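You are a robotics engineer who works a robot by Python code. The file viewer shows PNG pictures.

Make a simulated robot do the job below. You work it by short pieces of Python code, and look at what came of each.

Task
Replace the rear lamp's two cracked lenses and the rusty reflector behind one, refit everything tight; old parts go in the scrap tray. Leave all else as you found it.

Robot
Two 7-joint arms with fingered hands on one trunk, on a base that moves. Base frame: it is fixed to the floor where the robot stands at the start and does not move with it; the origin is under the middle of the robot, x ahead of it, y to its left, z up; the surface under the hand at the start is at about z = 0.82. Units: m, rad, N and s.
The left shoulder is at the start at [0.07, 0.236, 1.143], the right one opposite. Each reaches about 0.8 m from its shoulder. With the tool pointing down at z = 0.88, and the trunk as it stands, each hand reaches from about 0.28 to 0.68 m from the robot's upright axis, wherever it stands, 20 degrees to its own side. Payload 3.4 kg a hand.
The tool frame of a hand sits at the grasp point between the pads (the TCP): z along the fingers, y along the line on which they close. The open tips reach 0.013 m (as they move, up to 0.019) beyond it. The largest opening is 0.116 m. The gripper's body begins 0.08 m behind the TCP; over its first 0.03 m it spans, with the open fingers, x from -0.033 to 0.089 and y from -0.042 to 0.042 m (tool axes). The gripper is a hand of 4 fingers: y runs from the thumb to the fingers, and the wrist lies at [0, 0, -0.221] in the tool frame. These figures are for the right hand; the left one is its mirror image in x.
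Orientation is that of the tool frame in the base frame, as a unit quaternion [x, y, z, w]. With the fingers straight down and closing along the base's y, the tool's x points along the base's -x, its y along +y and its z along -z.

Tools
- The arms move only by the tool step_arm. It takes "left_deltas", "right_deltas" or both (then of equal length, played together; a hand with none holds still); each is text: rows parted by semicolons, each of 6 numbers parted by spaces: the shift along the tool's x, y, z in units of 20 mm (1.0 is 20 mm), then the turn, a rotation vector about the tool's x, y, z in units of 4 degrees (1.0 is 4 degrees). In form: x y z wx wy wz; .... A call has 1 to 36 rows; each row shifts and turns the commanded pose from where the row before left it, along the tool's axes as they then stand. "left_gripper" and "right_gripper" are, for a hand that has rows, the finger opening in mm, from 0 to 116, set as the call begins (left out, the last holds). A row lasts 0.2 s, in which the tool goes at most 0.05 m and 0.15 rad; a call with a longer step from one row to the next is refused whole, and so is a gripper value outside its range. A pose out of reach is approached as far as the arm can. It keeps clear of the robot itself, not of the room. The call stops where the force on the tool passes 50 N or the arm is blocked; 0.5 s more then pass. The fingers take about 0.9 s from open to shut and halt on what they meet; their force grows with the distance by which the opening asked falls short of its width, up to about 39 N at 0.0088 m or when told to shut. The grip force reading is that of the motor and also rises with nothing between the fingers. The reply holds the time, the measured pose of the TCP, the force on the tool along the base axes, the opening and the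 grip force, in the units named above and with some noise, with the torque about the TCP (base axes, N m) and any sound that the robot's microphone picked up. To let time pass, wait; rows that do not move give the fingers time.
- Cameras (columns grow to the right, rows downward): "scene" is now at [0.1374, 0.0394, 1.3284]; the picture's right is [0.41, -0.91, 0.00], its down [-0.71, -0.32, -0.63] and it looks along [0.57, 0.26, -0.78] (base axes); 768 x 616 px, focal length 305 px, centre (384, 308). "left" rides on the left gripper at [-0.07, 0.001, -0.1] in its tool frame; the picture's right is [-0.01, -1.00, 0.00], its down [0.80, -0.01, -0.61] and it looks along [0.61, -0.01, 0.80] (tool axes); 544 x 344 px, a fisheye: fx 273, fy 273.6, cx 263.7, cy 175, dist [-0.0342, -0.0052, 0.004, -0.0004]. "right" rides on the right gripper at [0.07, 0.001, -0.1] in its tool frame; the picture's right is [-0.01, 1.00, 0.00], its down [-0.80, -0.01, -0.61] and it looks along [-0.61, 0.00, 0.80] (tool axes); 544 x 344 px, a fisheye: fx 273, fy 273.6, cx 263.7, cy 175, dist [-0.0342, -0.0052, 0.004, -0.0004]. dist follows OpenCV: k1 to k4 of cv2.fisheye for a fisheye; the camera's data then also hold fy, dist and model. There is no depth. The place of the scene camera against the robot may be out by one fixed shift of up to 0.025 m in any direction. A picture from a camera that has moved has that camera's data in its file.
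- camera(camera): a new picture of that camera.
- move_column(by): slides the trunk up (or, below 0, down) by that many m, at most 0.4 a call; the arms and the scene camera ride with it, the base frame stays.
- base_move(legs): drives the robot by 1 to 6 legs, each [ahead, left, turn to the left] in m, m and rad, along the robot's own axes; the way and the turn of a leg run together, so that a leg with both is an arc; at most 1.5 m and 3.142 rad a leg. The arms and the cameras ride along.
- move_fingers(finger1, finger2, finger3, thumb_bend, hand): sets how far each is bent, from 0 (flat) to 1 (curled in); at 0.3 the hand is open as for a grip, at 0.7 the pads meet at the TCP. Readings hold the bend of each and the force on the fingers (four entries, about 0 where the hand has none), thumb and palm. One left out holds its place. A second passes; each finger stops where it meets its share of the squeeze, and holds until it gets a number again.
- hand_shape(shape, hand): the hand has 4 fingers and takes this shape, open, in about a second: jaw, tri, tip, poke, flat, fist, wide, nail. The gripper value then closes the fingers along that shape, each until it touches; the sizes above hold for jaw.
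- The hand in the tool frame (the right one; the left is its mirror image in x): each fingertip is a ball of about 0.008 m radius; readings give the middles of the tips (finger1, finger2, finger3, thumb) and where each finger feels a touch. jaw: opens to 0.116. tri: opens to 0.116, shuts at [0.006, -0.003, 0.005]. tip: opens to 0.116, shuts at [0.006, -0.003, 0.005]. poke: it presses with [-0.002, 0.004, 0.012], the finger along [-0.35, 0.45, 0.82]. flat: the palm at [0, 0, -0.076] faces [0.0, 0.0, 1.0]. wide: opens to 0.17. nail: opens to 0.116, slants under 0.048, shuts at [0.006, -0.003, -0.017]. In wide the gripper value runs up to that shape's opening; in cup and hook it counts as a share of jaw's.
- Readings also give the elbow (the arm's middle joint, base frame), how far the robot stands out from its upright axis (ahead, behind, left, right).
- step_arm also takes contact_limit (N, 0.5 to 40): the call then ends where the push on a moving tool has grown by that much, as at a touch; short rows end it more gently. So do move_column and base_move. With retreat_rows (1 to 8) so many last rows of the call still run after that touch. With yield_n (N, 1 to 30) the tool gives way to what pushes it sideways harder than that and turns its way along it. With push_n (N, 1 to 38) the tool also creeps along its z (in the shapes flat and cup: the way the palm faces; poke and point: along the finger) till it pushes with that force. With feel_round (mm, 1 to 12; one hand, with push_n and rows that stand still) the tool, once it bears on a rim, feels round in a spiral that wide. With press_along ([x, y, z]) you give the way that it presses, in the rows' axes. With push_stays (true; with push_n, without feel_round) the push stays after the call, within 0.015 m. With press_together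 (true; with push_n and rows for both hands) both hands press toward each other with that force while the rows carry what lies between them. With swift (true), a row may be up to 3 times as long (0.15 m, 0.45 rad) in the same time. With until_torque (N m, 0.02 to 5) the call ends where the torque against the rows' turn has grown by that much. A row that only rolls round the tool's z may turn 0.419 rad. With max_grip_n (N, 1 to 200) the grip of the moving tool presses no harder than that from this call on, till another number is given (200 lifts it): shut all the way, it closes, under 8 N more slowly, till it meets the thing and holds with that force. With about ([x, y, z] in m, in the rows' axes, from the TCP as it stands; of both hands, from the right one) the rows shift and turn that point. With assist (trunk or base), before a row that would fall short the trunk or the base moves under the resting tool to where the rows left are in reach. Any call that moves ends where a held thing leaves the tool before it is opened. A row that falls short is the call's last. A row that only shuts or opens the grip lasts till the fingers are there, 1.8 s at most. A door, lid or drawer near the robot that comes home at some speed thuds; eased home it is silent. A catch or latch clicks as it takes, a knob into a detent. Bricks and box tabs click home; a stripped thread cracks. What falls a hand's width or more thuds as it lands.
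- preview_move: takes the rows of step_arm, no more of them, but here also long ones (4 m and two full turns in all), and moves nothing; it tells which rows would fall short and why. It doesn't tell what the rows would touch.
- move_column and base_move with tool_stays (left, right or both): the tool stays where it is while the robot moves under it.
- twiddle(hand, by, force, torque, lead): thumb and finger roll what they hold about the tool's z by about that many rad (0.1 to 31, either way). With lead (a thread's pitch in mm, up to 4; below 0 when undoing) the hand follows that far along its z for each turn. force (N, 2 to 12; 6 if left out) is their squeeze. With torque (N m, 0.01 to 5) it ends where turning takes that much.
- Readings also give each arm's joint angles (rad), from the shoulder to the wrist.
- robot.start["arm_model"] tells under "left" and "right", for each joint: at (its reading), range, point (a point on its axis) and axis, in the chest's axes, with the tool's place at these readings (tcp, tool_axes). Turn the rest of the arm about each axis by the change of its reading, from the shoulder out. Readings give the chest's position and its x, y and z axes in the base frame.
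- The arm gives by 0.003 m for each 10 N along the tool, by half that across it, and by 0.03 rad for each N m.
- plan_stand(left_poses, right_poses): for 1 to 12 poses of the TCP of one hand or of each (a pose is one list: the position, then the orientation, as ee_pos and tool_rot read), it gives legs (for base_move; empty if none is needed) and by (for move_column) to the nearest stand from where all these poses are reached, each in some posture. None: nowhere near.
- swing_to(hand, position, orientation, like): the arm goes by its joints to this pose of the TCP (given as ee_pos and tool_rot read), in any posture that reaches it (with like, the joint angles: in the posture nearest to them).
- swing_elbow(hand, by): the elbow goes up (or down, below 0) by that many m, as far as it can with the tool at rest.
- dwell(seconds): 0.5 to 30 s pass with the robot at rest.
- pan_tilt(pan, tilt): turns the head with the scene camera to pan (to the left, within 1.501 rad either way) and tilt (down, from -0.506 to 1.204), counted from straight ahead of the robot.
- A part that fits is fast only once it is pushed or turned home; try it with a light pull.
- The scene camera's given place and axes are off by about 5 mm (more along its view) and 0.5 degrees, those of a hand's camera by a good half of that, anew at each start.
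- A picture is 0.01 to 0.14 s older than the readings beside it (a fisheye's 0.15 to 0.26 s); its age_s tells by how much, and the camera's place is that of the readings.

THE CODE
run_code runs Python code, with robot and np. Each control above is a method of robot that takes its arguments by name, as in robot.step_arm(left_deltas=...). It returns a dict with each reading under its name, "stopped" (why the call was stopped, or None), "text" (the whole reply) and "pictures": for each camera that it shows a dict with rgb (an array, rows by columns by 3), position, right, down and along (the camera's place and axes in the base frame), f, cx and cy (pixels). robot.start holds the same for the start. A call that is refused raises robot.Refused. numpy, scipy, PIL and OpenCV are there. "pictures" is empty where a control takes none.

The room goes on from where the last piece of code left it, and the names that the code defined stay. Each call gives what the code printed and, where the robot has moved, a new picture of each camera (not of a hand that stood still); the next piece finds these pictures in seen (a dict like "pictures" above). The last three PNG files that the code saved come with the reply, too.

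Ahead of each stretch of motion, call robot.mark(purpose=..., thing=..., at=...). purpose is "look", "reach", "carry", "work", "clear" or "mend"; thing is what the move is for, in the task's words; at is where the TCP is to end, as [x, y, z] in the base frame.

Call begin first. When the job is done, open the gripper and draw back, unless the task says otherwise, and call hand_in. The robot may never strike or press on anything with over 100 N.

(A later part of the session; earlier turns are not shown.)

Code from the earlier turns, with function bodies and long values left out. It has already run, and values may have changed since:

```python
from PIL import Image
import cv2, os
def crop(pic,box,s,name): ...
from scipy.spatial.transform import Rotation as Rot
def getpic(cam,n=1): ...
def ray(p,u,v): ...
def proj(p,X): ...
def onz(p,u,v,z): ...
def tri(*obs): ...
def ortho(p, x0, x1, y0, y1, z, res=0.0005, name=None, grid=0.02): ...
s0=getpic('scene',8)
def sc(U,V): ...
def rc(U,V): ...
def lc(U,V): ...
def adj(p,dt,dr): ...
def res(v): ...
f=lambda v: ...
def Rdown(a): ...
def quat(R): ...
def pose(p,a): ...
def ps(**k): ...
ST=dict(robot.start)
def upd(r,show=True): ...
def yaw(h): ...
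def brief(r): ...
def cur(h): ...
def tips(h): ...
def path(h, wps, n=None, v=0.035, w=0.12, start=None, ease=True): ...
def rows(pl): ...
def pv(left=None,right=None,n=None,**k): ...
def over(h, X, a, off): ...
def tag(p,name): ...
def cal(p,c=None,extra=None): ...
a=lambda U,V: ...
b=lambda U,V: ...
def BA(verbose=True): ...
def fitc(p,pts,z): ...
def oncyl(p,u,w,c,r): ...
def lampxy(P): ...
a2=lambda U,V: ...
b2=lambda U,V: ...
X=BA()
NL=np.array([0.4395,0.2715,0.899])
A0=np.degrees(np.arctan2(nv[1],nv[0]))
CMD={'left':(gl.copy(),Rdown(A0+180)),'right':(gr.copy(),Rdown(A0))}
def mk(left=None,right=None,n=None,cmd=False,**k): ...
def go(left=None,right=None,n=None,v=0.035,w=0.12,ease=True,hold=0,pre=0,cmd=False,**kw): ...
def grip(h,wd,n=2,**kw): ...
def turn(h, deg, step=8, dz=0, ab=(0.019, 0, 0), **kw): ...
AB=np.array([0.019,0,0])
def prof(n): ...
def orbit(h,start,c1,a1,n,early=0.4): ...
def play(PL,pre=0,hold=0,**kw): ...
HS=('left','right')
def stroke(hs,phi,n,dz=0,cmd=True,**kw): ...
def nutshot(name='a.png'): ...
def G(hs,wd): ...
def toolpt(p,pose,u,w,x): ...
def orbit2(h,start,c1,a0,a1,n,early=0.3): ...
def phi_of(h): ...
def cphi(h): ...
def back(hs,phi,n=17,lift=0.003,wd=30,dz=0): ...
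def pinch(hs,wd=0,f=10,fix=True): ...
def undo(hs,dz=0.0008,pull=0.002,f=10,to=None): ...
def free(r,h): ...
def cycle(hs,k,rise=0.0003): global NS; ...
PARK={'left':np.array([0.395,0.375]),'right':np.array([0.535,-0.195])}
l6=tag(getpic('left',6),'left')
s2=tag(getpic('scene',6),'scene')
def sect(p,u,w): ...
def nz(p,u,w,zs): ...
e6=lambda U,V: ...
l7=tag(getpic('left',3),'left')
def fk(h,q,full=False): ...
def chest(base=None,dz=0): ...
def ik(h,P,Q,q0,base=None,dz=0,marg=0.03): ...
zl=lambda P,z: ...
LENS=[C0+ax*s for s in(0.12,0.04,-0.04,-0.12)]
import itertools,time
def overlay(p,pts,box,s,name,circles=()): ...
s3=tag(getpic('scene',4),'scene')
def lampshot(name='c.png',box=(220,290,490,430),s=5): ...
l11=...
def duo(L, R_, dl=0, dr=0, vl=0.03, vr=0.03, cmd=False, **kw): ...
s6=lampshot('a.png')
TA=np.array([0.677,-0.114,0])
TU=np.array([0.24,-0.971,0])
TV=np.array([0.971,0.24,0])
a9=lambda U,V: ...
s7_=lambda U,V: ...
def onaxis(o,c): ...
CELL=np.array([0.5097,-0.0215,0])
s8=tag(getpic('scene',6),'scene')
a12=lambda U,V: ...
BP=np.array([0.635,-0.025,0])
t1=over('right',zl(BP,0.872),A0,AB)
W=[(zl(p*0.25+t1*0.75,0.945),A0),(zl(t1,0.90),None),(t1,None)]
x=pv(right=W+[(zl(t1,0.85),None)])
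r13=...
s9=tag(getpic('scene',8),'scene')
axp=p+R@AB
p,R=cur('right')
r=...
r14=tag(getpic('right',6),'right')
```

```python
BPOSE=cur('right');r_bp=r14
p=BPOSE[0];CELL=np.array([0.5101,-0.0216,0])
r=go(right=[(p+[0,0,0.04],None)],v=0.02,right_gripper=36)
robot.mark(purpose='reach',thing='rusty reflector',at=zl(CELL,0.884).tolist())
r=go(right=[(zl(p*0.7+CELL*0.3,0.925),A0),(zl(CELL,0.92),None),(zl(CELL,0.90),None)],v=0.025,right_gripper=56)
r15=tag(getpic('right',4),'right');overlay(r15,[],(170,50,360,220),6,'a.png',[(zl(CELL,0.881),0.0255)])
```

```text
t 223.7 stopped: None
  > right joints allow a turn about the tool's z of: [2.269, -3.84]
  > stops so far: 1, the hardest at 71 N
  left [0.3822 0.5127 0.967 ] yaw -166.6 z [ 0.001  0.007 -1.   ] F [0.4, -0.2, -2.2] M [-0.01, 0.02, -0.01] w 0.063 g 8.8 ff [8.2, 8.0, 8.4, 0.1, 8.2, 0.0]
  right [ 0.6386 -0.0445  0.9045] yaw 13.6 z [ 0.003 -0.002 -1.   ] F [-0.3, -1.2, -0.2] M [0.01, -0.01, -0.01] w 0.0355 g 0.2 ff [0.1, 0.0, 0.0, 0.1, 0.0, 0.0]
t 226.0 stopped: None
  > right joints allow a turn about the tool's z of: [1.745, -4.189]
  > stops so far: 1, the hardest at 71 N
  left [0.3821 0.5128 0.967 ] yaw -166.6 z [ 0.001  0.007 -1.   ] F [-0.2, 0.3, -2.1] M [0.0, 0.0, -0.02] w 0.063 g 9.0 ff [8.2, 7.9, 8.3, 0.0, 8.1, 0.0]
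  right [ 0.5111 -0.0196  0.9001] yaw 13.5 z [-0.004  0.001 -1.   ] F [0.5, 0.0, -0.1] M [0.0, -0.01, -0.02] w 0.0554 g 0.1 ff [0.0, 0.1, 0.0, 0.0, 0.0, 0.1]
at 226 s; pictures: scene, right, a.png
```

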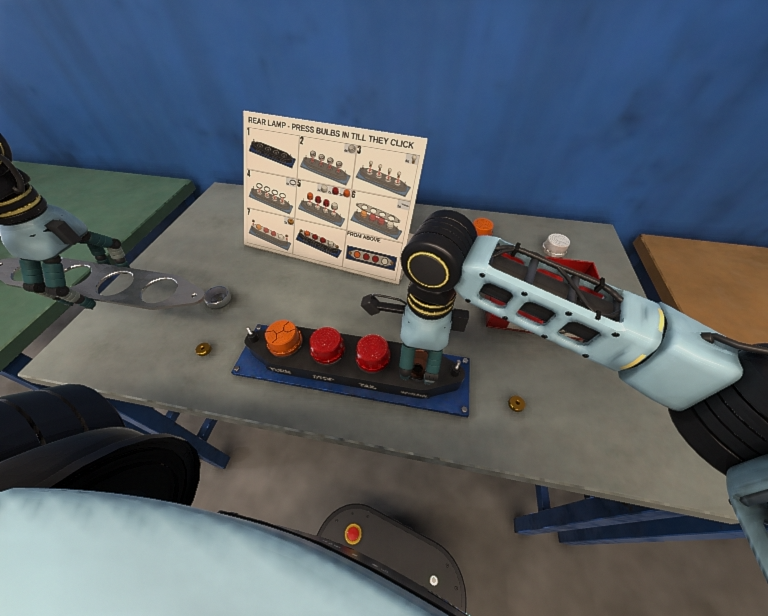

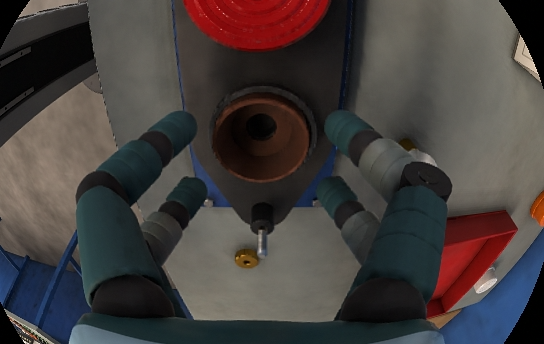

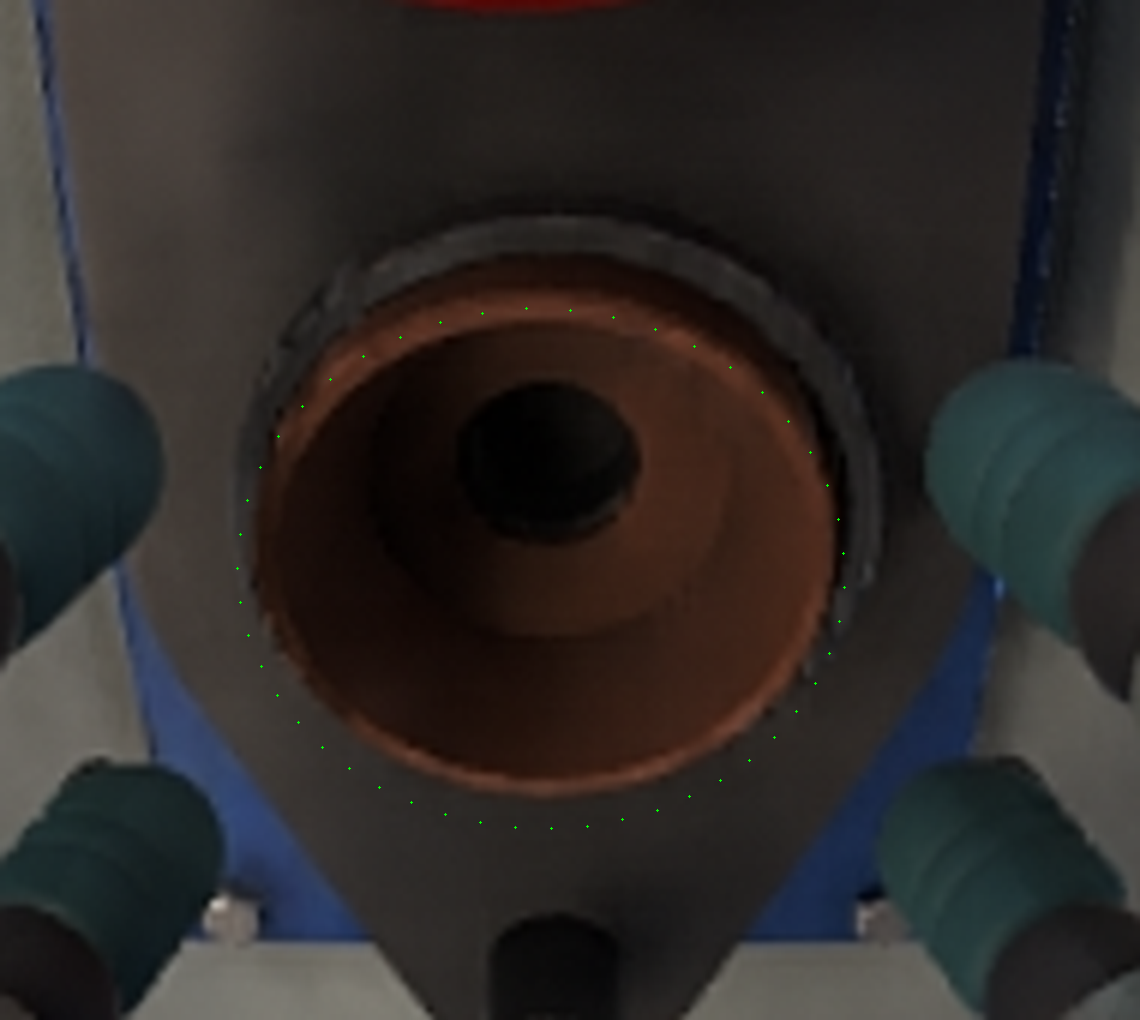

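```python
def fitR(p,pts,dia,z0):
    zs=np.array([z0-0.01,z0+0.01]);d=[fitc(p,pts,z)[1] for z in zs]
    z=np.interp(dia,d[::-1],zs[::-1]);return np.r_[fitc(p,pts,z)[0],z]
a15=lambda U,V:(r15,170+U/6,50+V/6)
pts=[a15(548,288),a15(548,797),a15(254,545),a15(836,545),a15(335,365),a15(755,365),a15(350,725),a15(750,725)]
print(fitc(r15,pts,0.881),fitc(r15,pts,0.879),fitR(r15,pts,0.05,0.88))
cc=fitc(r15,pts,0.88)[0]
r=go(right=[(np.r_[cc,0.8835],A0)],v=0.008,contact_limit=3)
r=grip('right',0,n=1,max_grip_n=8)
RG=cur('right');r16=tag(getpic('right',4),'right');crop(r16,(170,60,360,230),6,'a.png')
```

```text
(array([ 0.5099, -0.0187]), np.float64(0.0486), np.float64(0.00016)) (array([ 0.5101, -0.0199]), np.float64(0.0494), np.float64(0.00016)) [ 0.5103 -0.0207  0.8776]
t 227.4 stopped: None
  > right joints allow a turn about the tool's z of: [1.92, -4.189]
  > stops so far: 1, the hardest at 71 N
  left [0.382  0.5128 0.967 ] yaw -166.6 z [ 0.001  0.007 -1.   ] F [0.1, 0.0, -1.4] M [0.0, -0.05, 0.01] w 0.063 g 8.8 ff [8.4, 8.0, 8.3, 0.0, 8.1, 0.1]
  right [ 0.5085 -0.0194  0.8841] yaw 13.5 z [ 0.006 -0.005 -1.   ] F [0.0, 0.1, 0.5] M [0.02, -0.03, 0.01] w 0.0554 g 0.1 ff [0.1, 0.0, 0.0, 0.0, 0.0, 0.0]
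t 228.8 stopped: None
  > right joints allow a turn about the tool's z of: [1.92, -4.189]
  > stops so far: 1, the hardest at 71 N
  left [0.382  0.5127 0.9671] yaw -166.6 z [ 0.001  0.007 -1.   ] F [-0.5, 0.0, -1.4] M [-0.03, 0.01, 0.02] w 0.063 g 9.1 ff [8.4, 8.0, 8.3, 0.0, 8.1, 0.0]
  right [ 0.5086 -0.0195  0.8846] yaw 13.5 z [ 0.006 -0.005 -1.   ] F [1.4, 0.4, 1.1] M [0.01, -0.01, -0.02] w 0.0338 g 5.5 ff [4.2, 4.8, 4.7, 0.1, 3.6, 0.0]
  tips [[0.0191, 0.0254, 0.0042], [-0.0196, 0.0263, 0.0044], [-0.0192, -0.0244, 0.0055], [0.0185, -0.0242, 0.0043]] touch [[0.0153, 0.0191, 0.0048], [-0.0151, 0.0209, 0.0042], [-0.015, -0.0211, 0.0062], [0.0162, -0.0186, 0.0057]]
at 229 s; pictures: scene, right, a.png
```

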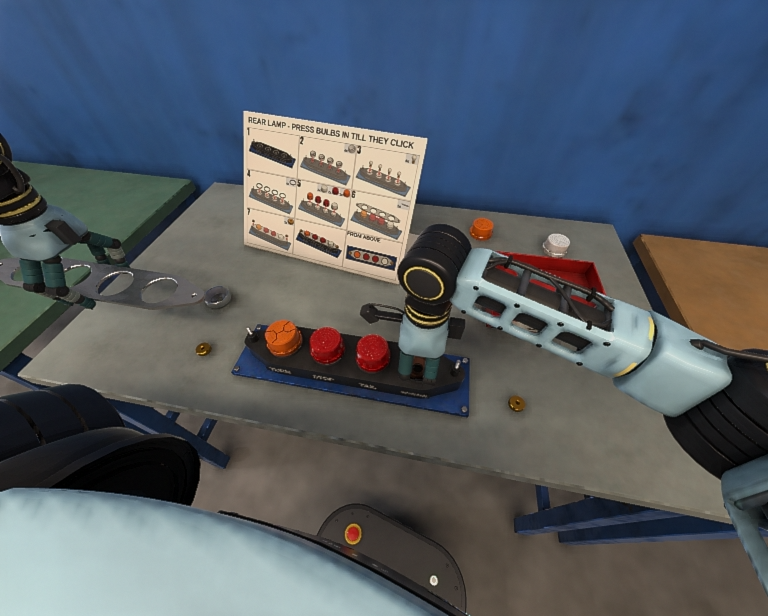

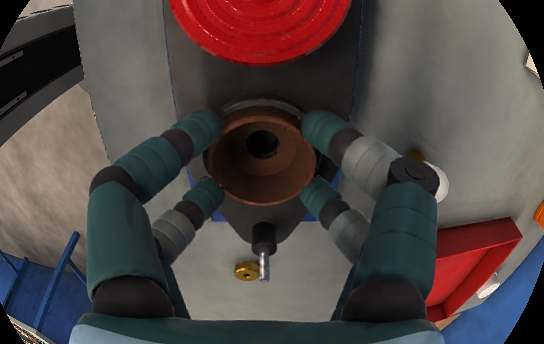

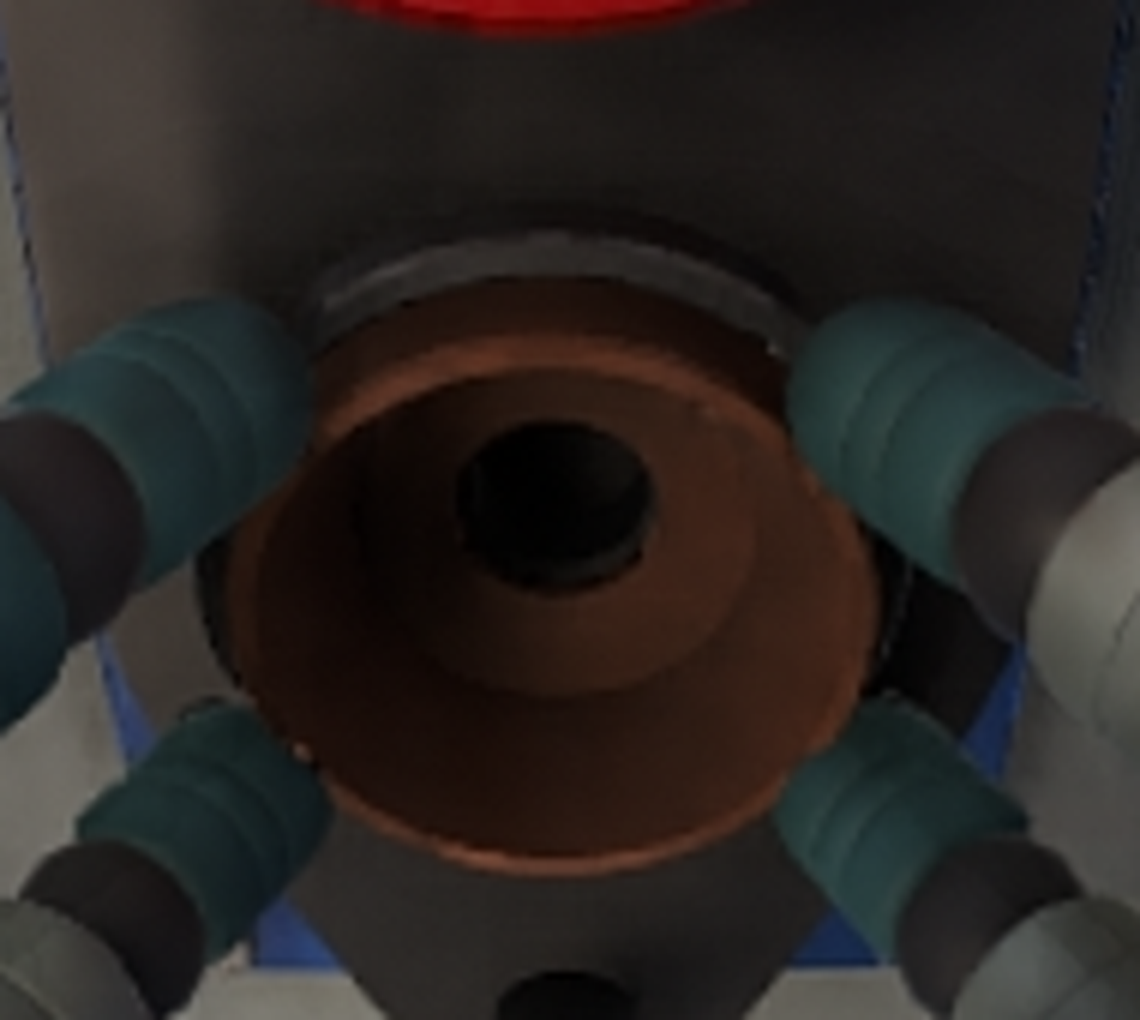

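```python
sp2=TA+0.05*TU+0.043*TV
robot.mark(purpose='carry',thing='rusty reflector',at=zl(sp2,0.85).tolist())
r=go(right=[(RG[0]+[0.0004,0,0.012],None)],n=8,ease=False,contact_limit=4)
print(r['right_fingertips'],r.get('right_touch'))
r17=tag(getpic('right',4),'right');crop(r17,(170,60,360,230),6,'a.png')
s10=tag(getpic('scene',4),'scene');crop(s10,(380,320,480,410),10,'b.png')
```

```text
t 230.8 stopped: None
  > right joints allow a turn about the tool's z of: [1.745, -4.189]
  > stops so far: 1, the hardest at 71 N
  left [0.3821 0.5128 0.967 ] yaw -166.6 z [ 0.001  0.007 -1.   ] F [-0.1, -0.3, -2.2] M [0.04, -0.01, 0.02] w 0.063 g 8.8 ff [8.3, 8.0, 8.3, 0.0, 8.1, 0.1]
  right [ 0.5108 -0.0214  0.8963] yaw 13.5 z [ 0.006 -0.005 -1.   ] F [0.4, -0.3, -1.0] M [0.01, -0.01, -0.01] w 0.0343 g 6.7 ff [5.8, 5.7, 5.9, 0.0, 4.9, 0.0]
[[0.0193, 0.0234, 0.0038], [-0.0196, 0.0263, 0.0044], [-0.0192, -0.0244, 0.0055], [0.0186, -0.0232, 0.0034]] [[0.0145, 0.0191, 0.0037], [-0.0152, 0.0216, 0.0052], [-0.0156, -0.0196, 0.0046], [0.0155, -0.0177, 0.0045]]
at 231 s; pictures: scene, right, a.png, b.png
```

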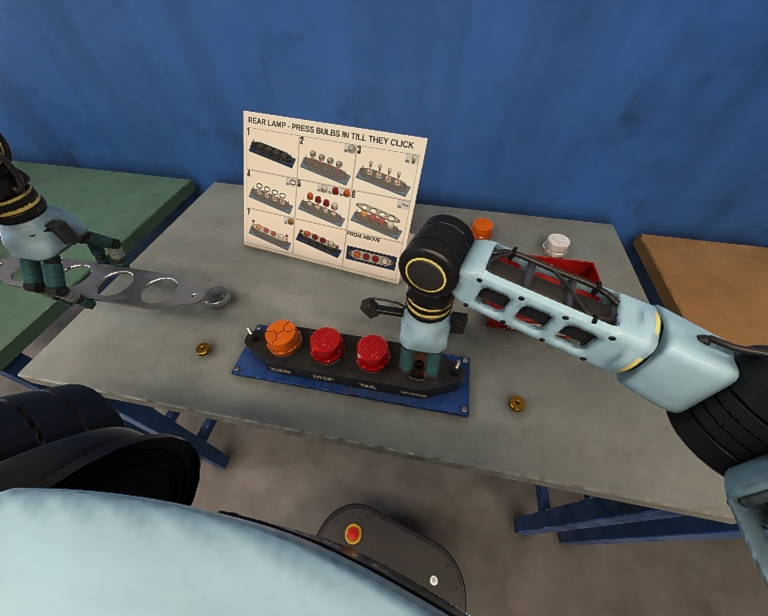

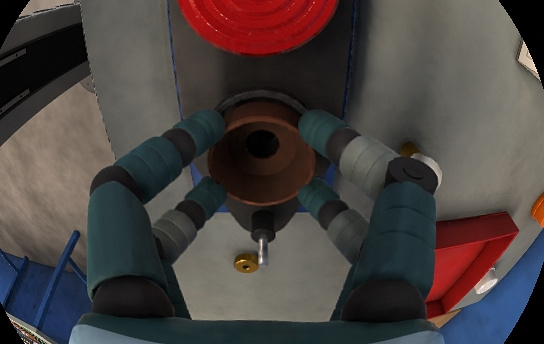

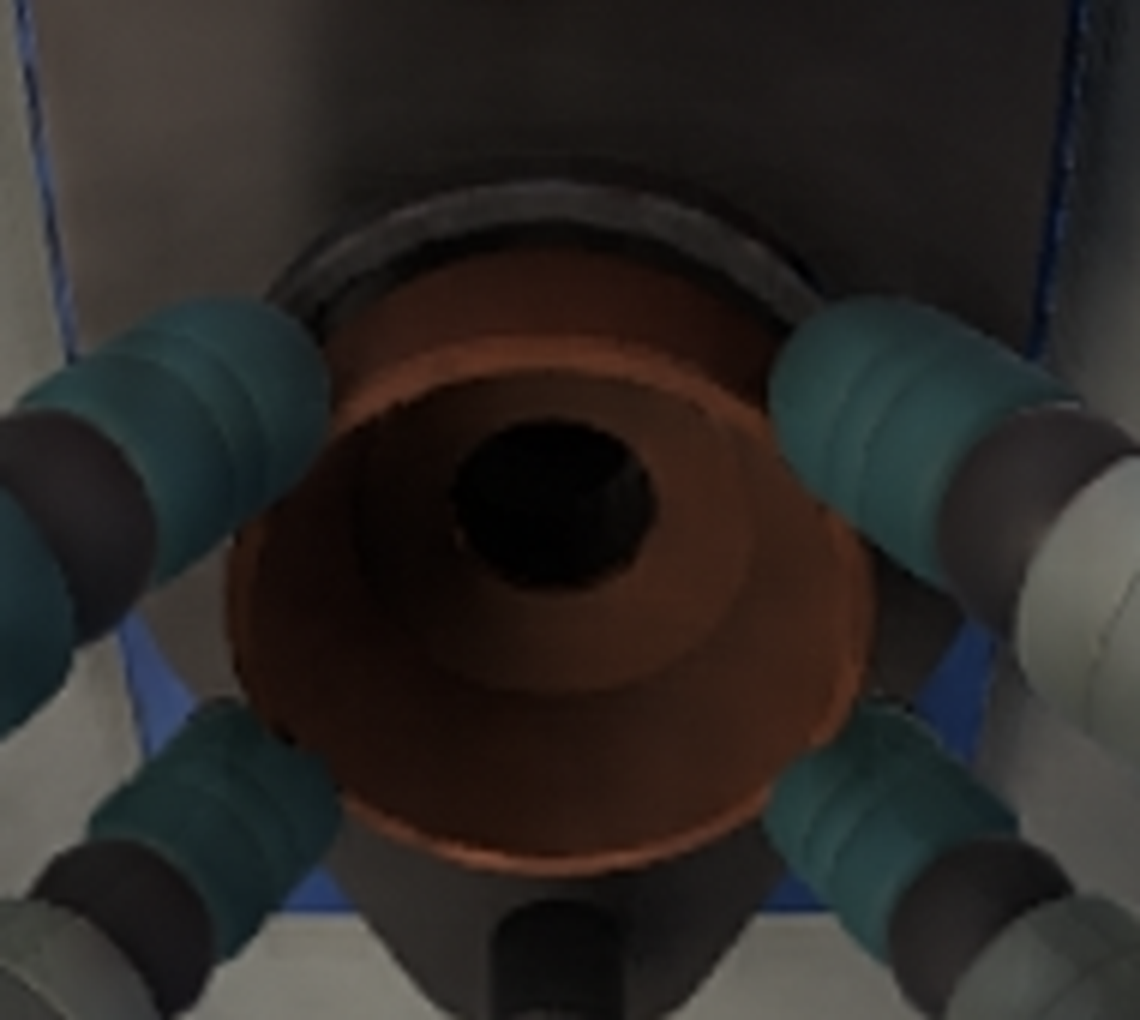

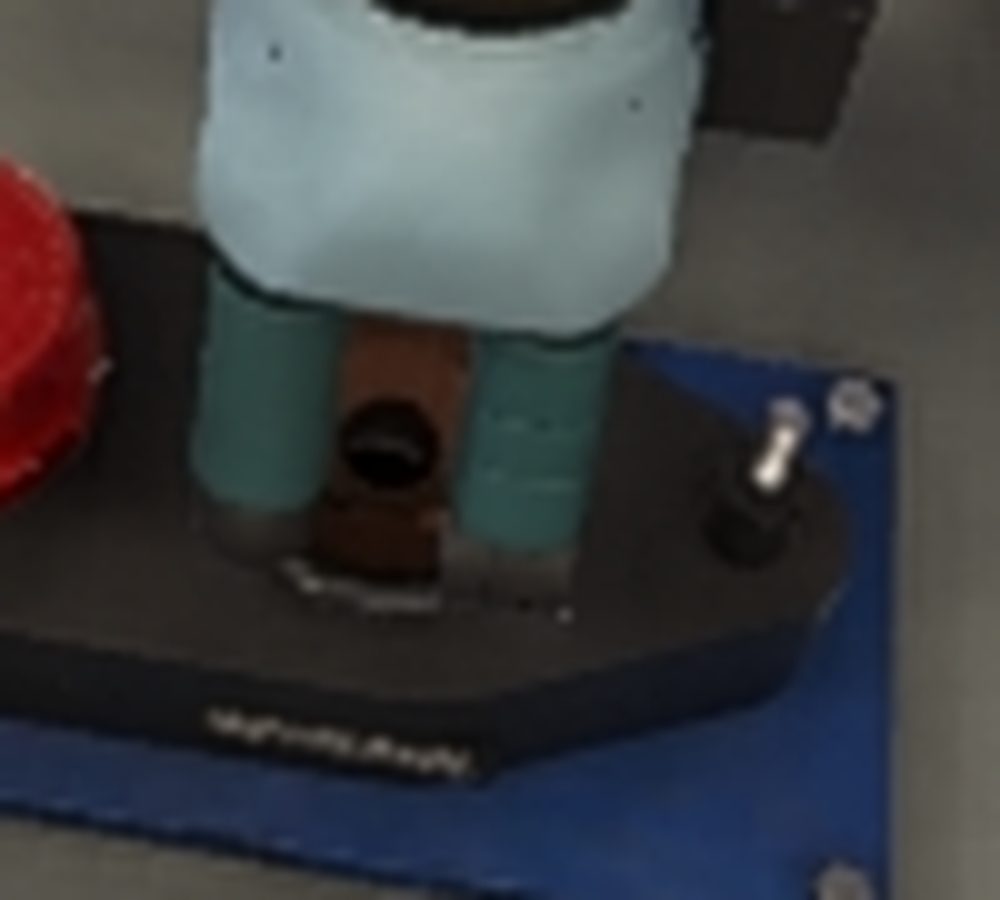

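```python
sp2=TA+0.06*TU+0.043*TV
p=cur('right')[0]
W=[(zl(p,0.935),None),(zl(p*0.6+sp2*0.4,0.95),A0+35),(zl(sp2,0.912),A0+80),(zl(sp2,0.86),None)]
x=pv(right=W+[(zl(sp2,0.845),None)])
if 'every row' in x['text']:
    r=go(right=W,v=0.025)
    r=go(right=[(zl(sp2,0.844),None)],n=8,ease=False,contact_limit=3)
s11=tag(getpic('scene',6),'scene');overlay(s11,[],(380,320,480,410),10,'a.png',[(zl(CELL,0.8715),0.03)])
```

```text
every row is in reach
right fingertips at the last pose, as now bent (base frame): [[0.712, -0.137, 0.839], [0.75, -0.132, 0.838], [0.753, -0.183, 0.838], [0.715, -0.184, 0.839]]
t 235.1 stopped: None
  > right joints allow a turn about the tool's z of: [4.014, -1.92]
  > stops so far: 1, the hardest at 71 N
  left [0.3824 0.5126 0.9671] yaw -166.6 z [ 0.001  0.007 -1.   ] F [0.3, -0.2, -0.6] M [-0.02, 0.0, 0.0] w 0.0628 g 9.1 ff [8.3, 8.1, 8.2, 0.0, 8.0, 0.0]
  right [ 0.7334 -0.1595  0.8585] yaw 93.4 z [-0.008  0.004 -1.   ] F [-0.4, 0.3, -0.2] M [0.03, -0.01, -0.01] w 0.0343 g 7.7 ff [6.9, 7.7, 7.7, 0.1, 7.3, 0.0]
t 237.2 stopped: stopped in row 8 (right hand): the force on the tool changed by as much as was asked; the commanded pose now lies on the row's line, as far along as the tool got
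  > right joints allow a turn about the tool's z of: [4.014, -1.92]
  > stops so far: 1, the hardest at 71 N
  > stopped in row 8 (right hand): the force on the tool changed by as much as was asked; the commanded pose now lies on the row's line, as far along as the tool got
  left [0.3822 0.5125 0.9671] yaw -166.6 z [ 0.001  0.007 -1.   ] F [-0.3, 0.3, -2.7] M [0.01, 0.0, 0.0] w 0.0628 g 8.9 ff [8.2, 8.0, 8.3, 0.0, 7.9, 0.0]
  right [ 0.7346 -0.1627  0.849 ] yaw 93.4 z [-0.006  0.002 -1.   ] F [0.2, 0.3, 0.2] M [-0.02, -0.02, 0.01] w 0.0347 g 8.4 ff [7.4, 7.8, 8.5, 0.1, 7.5, 0.0]
at 237 s; pictures: scene, right, a.png
```

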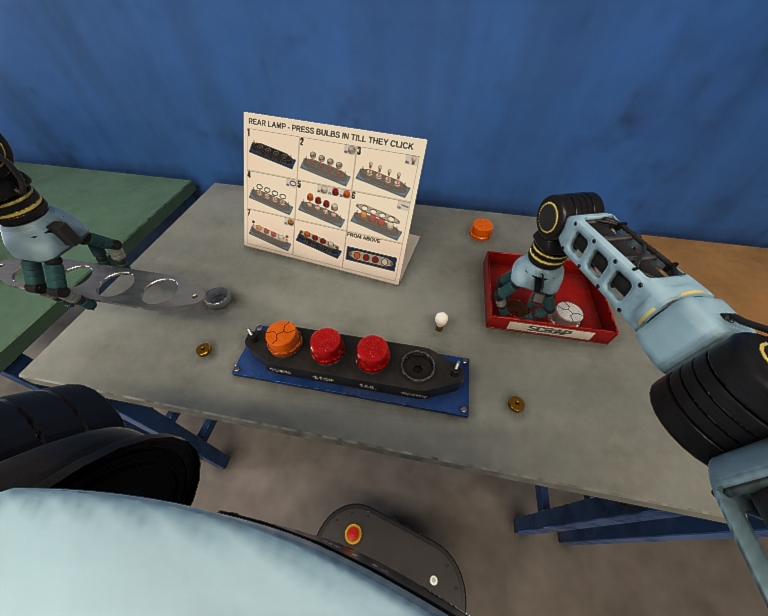

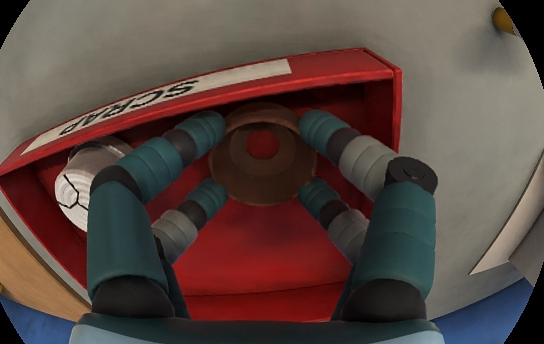

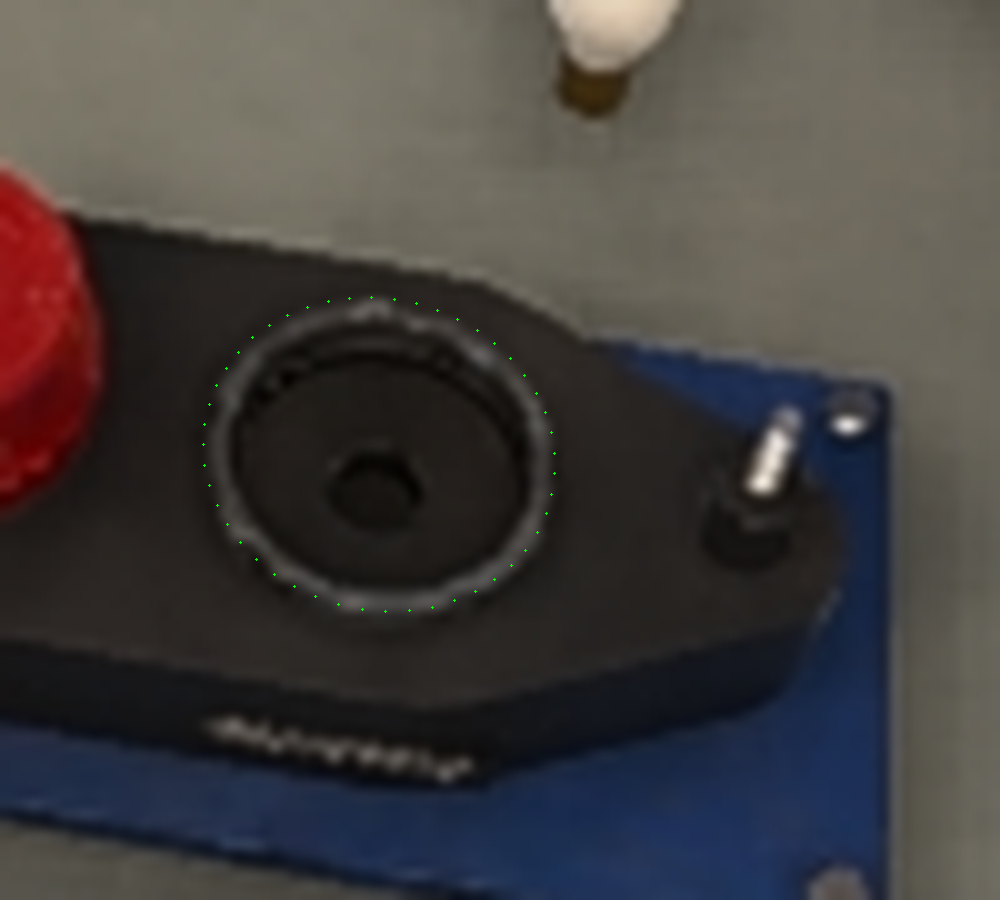

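```python
NEWR=np.array([0.5052,0.4402,0])
qR=np.array([1.35,0.3,-1.3,1.6,1.4,-1.7,0.9])
TR=[(zl(NEWR,0.843),A0+40),(zl(NEWR,0.92),A0+40),(zl(CELL,0.884),A0),(zl(CELL,0.95),A0),(BPOSE[0],A0),(zl(LENS[0],0.898),A0)]
out=[]
for bs in itertools.product((0.1,0.15,0.2),(0.08,0.14,0.2),(0.3,0.45,0.6,0.75)):
    e=[ik('right',P,Rdown(a_),qR,bs,marg=0.06)[1] for P,a_ in TR];out.append((max(e),bs,np.round(e,3)))
for o in sorted(out,key=lambda x:x[0])[:12]:print(o)
```

```text
(np.float64(2.5785169828865453e-06), (0.1, 0.2, 0.3), array([0., 0., 0., 0., 0., 0.]))
(np.float64(0.00017870147437715734), (0.1, 0.2, 0.45), array([0., 0., 0., 0., 0., 0.]))
(np.float64(0.001257939112148415), (0.1, 0.14, 0.45), array([0.   , 0.   , 0.001, 0.001, 0.   , 0.   ]))
(np.float64(0.010658028263109003), (0.1, 0.2, 0.6), array([0.   , 0.   , 0.01 , 0.011, 0.   , 0.008]))
(np.float64(0.010772911168109781), (0.15, 0.14, 0.3), array([0.01 , 0.008, 0.01 , 0.011, 0.   , 0.   ]))
(np.float64(0.012065465055056065), (0.1, 0.08, 0.6), array([0.   , 0.   , 0.011, 0.012, 0.   , 0.   ]))
(np.float64(0.012874496666860753), (0.15, 0.2, 0.3), array([0.   , 0.   , 0.012, 0.013, 0.   , 0.   ]))
(np.float64(0.014085510120835615), (0.1, 0.14, 0.3), array([0.014, 0.012, 0.   , 0.   , 0.   , 0.   ]))
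(np.float64(0.015811499951410984), (0.1, 0.14, 0.6), array([0.   , 0.   , 0.015, 0.016, 0.   , 0.   ]))
(np.float64(0.019595646995513524), (0.1, 0.08, 0.45), array([0.02 , 0.017, 0.   , 0.   , 0.   , 0.   ]))
(np.float64(0.020298821507128983), (0.15, 0.08, 0.45), array([0.016, 0.013, 0.019, 0.02 , 0.   , 0.   ]))
(np.float64(0.026051657346791948), (0.1, 0.14, 0.75), array([0.   , 0.   , 0.025, 0.026, 0.   , 0.003]))
at 237 s; pictures: none, as the robot has not moved
```

```python
def leg_to(tx,ty,th):
    x,y,h0=ST['robot x, y, heading'];d=Rot.from_euler('z',-h0).apply([tx-x,ty-y,0])[:2];t=th-h0
    if abs(t)>1e-3:
        V=np.array([[np.sin(t)/t,-(1-np.cos(t))/t],[(1-np.cos(t))/t,np.sin(t)/t]]);d=np.linalg.solve(V,d)
    return [float(d[0]),float(d[1]),float(t)]
def pre_pos(P,stand):  # where a point riding with the base must be now to end at P
    x,y,h0=ST['robot x, y, heading'];rel=Rot.from_euler('z',-stand[2]).apply([P[0]-stand[0],P[1]-stand[1],0])
    return Rot.from_euler('z',h0).apply(rel)+[x,y,P[2]],np.degrees(stand[2]-h0)
def drive(stand,**kw):
    r=upd(robot.base_move(legs=[leg_to(*stand)],**kw));print('  base',r['robot x, y, heading'])
    for h in HS:CMD[h]=cur(h)
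    return r
S2=(0.10,0.19,0.35)
p=cur('right')[0]
robot.mark(purpose='clear',thing='rusty reflector',at=zl(p,0.92).tolist())
r=go(right=[(zl(p,0.915),None)],pre=2,v=0.025,right_gripper=50)
Pp,da=pre_pos(zl(NEWR,0.955),S2);print(Pp,da)
robot.mark(purpose='reach',thing='new reflector',at=zl(NEWR,0.847).tolist())
r=go(right=[(zl(p*0.6+Pp*0.4,0.95),A0+55),(Pp,A0+30-da)],right_gripper=62)
r=drive(S2)
print(r['left_fingertips'])
```

```text
t 239.8 stopped: None
  > right joints allow a turn about the tool's z of: [4.014, -1.92]
  > stops so far: 1, the hardest at 71 N
  left [0.3823 0.5126 0.9671] yaw -166.6 z [-0.001  0.006 -1.   ] F [-0.2, 0.4, -2.1] M [0.02, 0.02, 0.04] w 0.0628 g 8.9 ff [8.3, 8.0, 8.3, 0.0, 8.0, 0.0]
  right [ 0.734  -0.1604  0.9138] yaw 93.4 z [-0.006  0.004 -1.   ] F [-0.5, -0.1, 0.7] M [-0.03, 0.0, -0.05] w 0.05 g 0.0 ff [0.0, 0.0, 0.0, 0.0, 0.1, 0.0]
[0.588  0.0001 0.955 ] 20.110818609091893
t 242.9 stopped: None
  > right joints allow a turn about the tool's z of: [2.269, -3.84]
  > stops so far: 1, the hardest at 71 N
  left [0.3821 0.5126 0.9671] yaw -166.6 z [ 0.001  0.007 -1.   ] F [0.3, -0.7, -3.0] M [0.0, 0.02, 0.01] w 0.0628 g 8.8 ff [8.3, 8.1, 8.3, 0.0, 8.0, 0.0]
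  right [ 0.5861 -0.0014  0.9536] yaw 23.6 z [ 0.001 -0.006 -1.   ] F [-1.1, -0.8, 0.8] M [0.04, 0.0, 0.04] w 0.0611 g 0.1 ff [0.1, 0.0, 0.0, 0.1, 0.0, 0.0]
t 245.7 stopped: None
  > stops so far: 1, the hardest at 71 N
  left [0.1356 0.8472 0.967 ] yaw -146.5 z [-0.003  0.004 -1.   ] F [-0.4, -0.4, -3.4] M [-0.01, -0.01, -0.03] w 0.0627 g 9.3 ff [8.3, 7.8, 8.3, 0.0, 8.0, 0.1]
  right [0.5054 0.4331 0.9553] yaw 43.8 z [ 0.  0. -1.] F [-0.3, 0.5, 0.2] M [0.03, 0.0, 0.01] w 0.0611 g 0.1 ff [0.0, 0.0, 0.1, 0.1, 0.1, 0.1]
  base [0.1057, 0.1911, 0.347]
[[-0.0188, 0.0389, 0.0047], [0.0191, 0.0391, 0.0044], [0.0184, -0.0399, 0.0048], [-0.0186, -0.0404, 0.0038]]
at 246 s; pictures: scene, right, left
```

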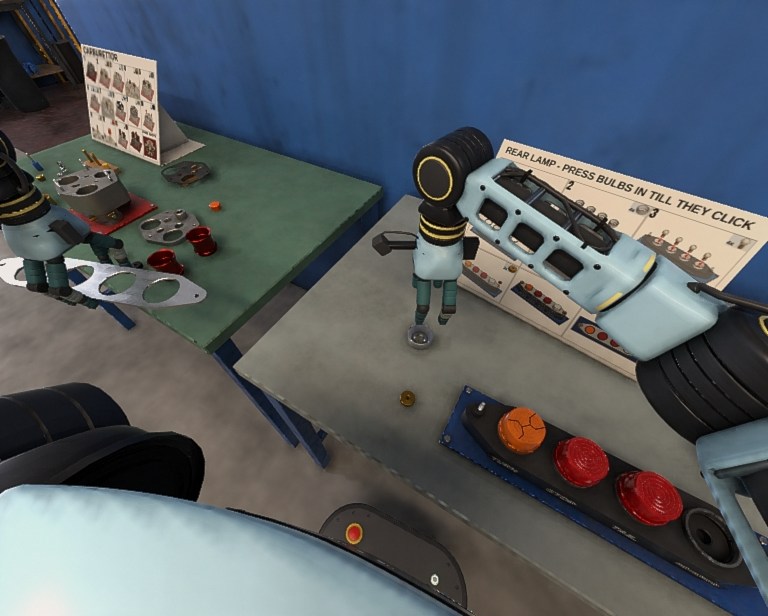

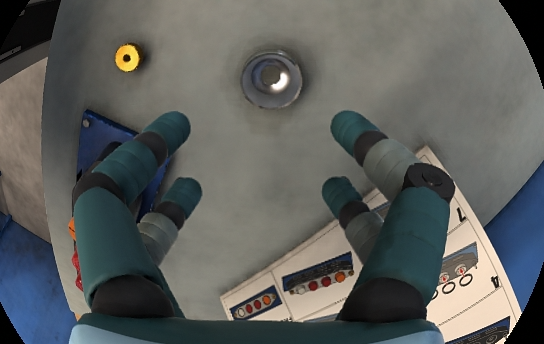

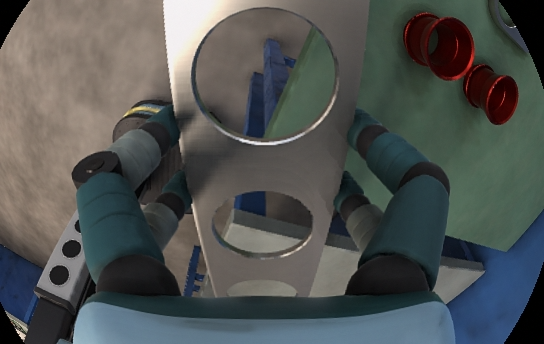

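```python
r=go(right=[(zl(NEWR,0.875),A0+30)],v=0.025)
r18=tag(getpic('right',4),'right');overlay(r18,[],(190,50,340,190),7,'a.png',[(zl(NEWR,0.8434),0.025)])
```

```text
t 247.1 stopped: None
  > right joints allow a turn about the tool's z of: [2.269, -3.84]
  > stops so far: 1, the hardest at 71 N
  left [0.1355 0.8475 0.9667] yaw -146.5 z [-0.003  0.004 -1.   ] F [0.5, -0.6, -2.3] M [0.0, 0.03, -0.02] w 0.0627 g 8.7 ff [8.4, 7.9, 8.1, 0.1, 8.0, 0.0]
  right [0.5041 0.439  0.8751] yaw 43.8 z [-0.001 -0.002 -1.   ] F [0.7, 0.5, 0.4] M [-0.01, 0.01, -0.01] w 0.0612 g 0.1 ff [0.0, 0.0, 0.1, 0.1, 0.1, 0.0]
at 247 s; pictures: scene, right, a.png
```

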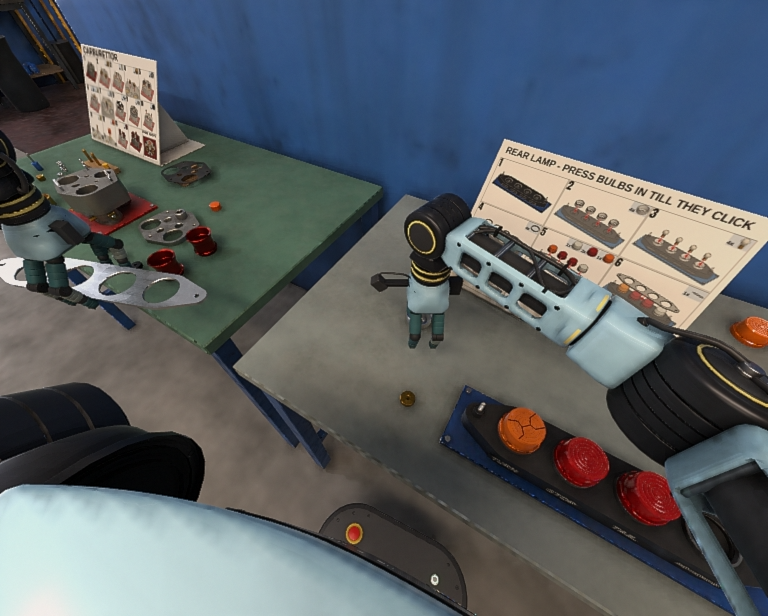

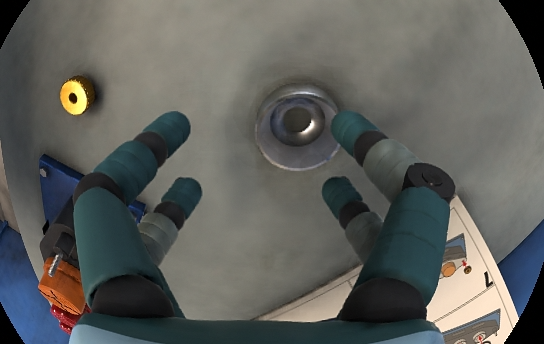

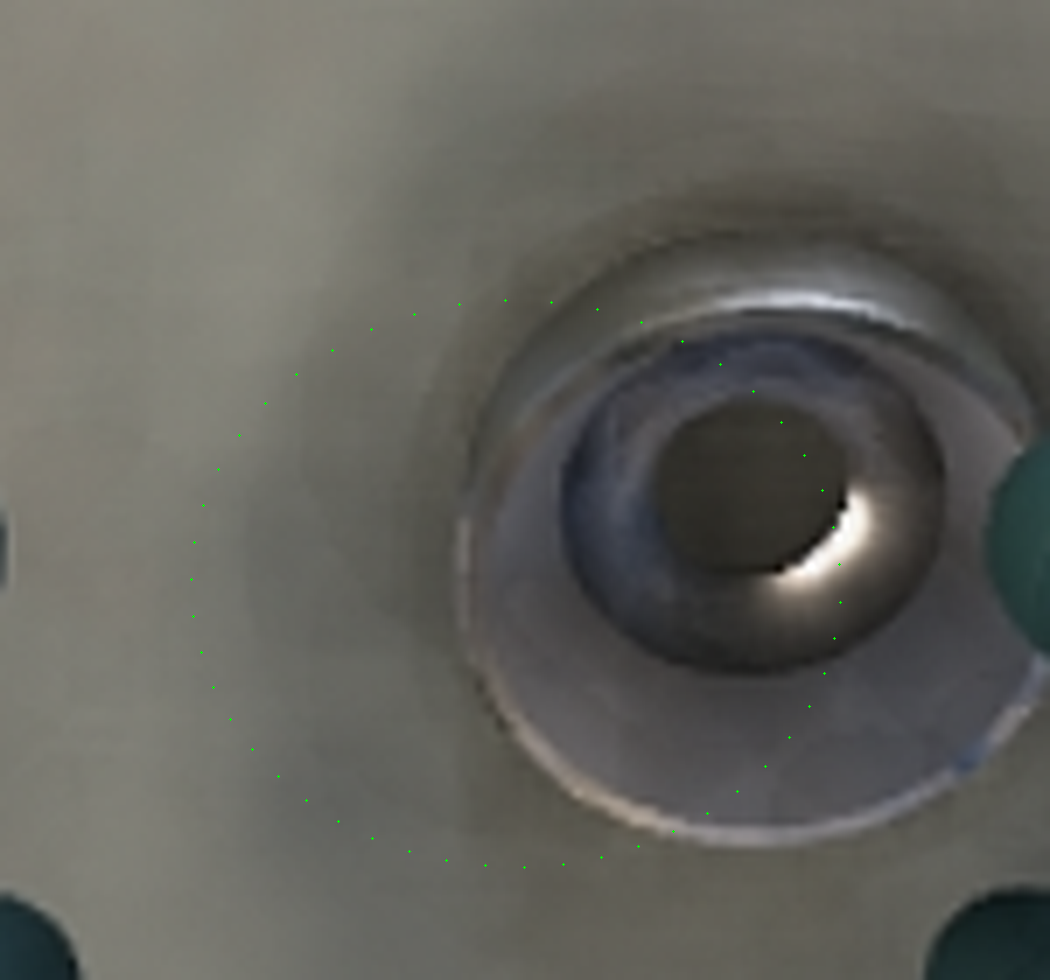

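```python
a18=lambda U,V:(r18,190+U/7,50+V/7)
pts=[a18(780,290),a18(456,570),a18(760,848),a18(520,745),a18(1000,735),a18(560,385),a18(960,355)]
print('refl',fitc(r18,pts,0.8434),fitR(r18,pts,0.05,0.843))
print('hole',fitc(r18,[a18(755,400),a18(650,490),a18(850,480),a18(745,577)],0.825))
print('nut',onz(cal(r18),73.5,97,0.8315),'bolt',onz(cal(r18),43.5,173,0.831),'stud',onz(cal(r18),52,274,0.901))
s12=tag(getpic('scene',6),'scene')
overlay(s12,[zl(NL,0.901),X['bL'],X['bLf'],zl(PARK['left'],0.8315)],(380,360,768,616),3.5,'a.png',[(zl(L,0.9052),0.0253) for L in LENS[:3]])
overlay(r18,[zl(NL,0.901),X['bL'],X['bLf'],zl(PARK['left'],0.8315)],(10,60,130,300),5,'b.png')
```

```text
refl (array([0.5184, 0.4547]), np.float64(0.048), np.float64(0.00037)) [0.5209 0.4531 0.8383]
hole (array([0.5188, 0.4547]), np.float64(0.017), np.float64(8e-05))
nut [0.396  0.376  0.8315] bolt [0.3891 0.2841 0.831 ] stud [0.4411 0.2739 0.901 ]
at 247 s; pictures: a.png, b.png
```

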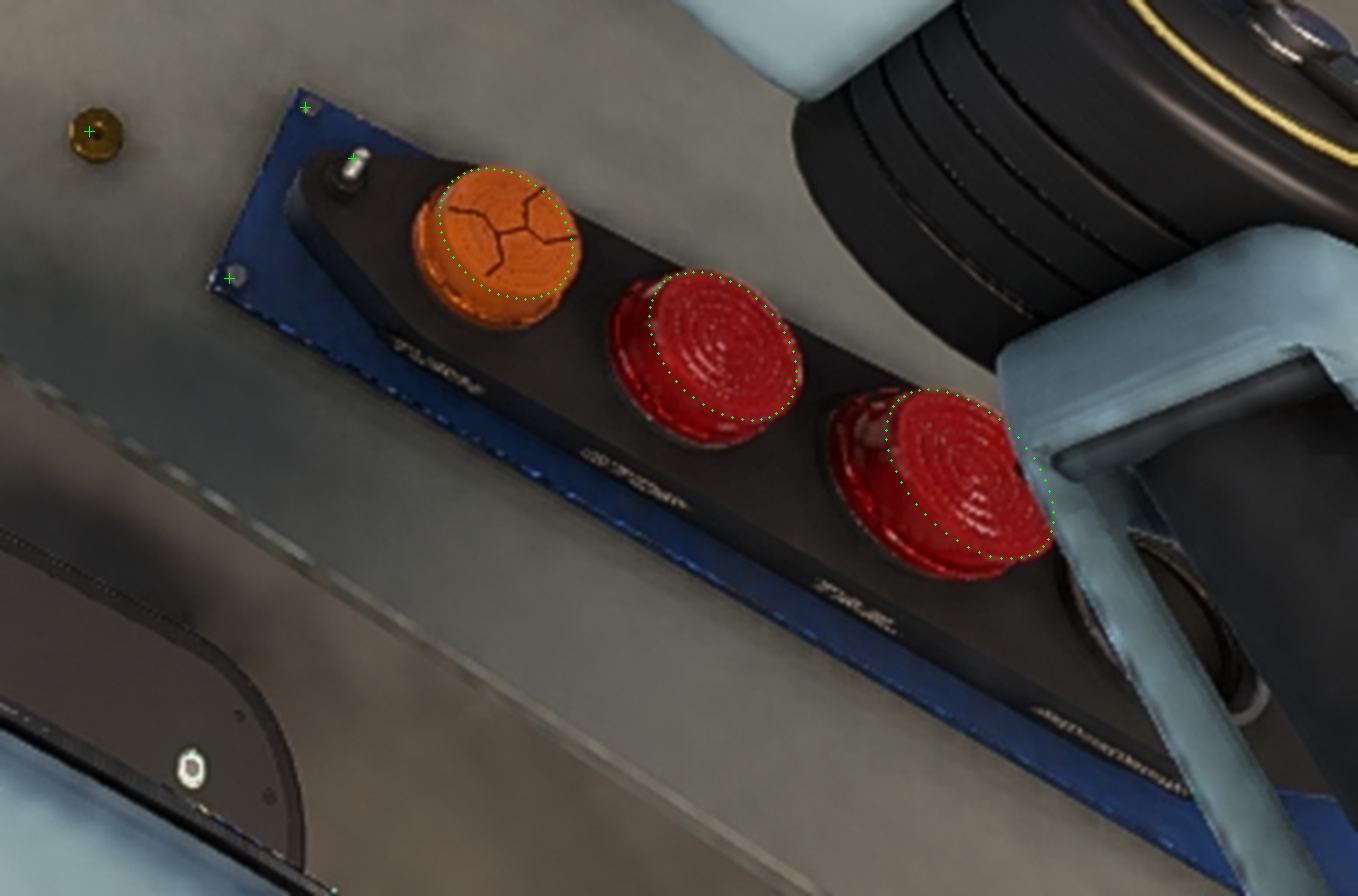

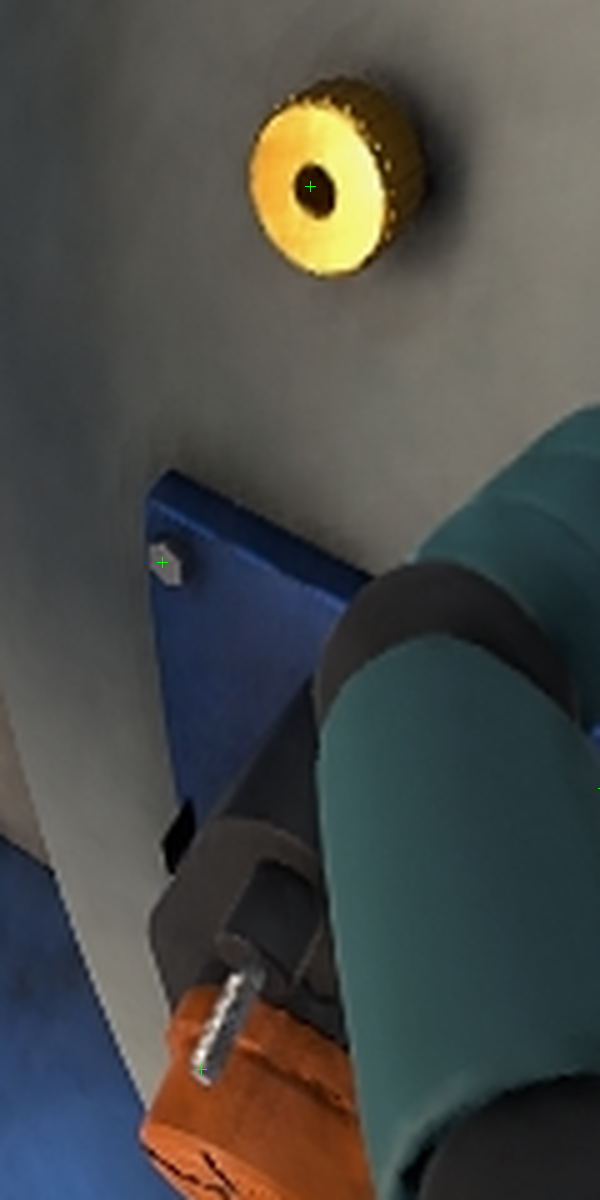

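```python
ims=[]
for nm,p in[('s0',s0),('s2',s2),('s3',s3),('s6',s6),('s8',s8),('s9',s9),('s11',s11),('l6',l6),('l7',l7),('l11',l11)]:
    q=cal(p);im=ortho(q,0.46,0.57,0.39,0.50,0.8434,0.0004,None,0)
    cv2.circle(im,(int((0.50-0.4402)/0.0004),int((0.57-0.5052)/0.0004)),int(0.025/0.0004),(0,255,0),1);cv2.putText(im,nm,(5,15),0,0.5,(255,255,0),1);ims.append(im[:275,:275])
Image.fromarray(np.vstack([np.hstack(ims[:5]),np.hstack(ims[5:])])).save('a.png')
```

```text
at 247 s; pictures: a.png
```

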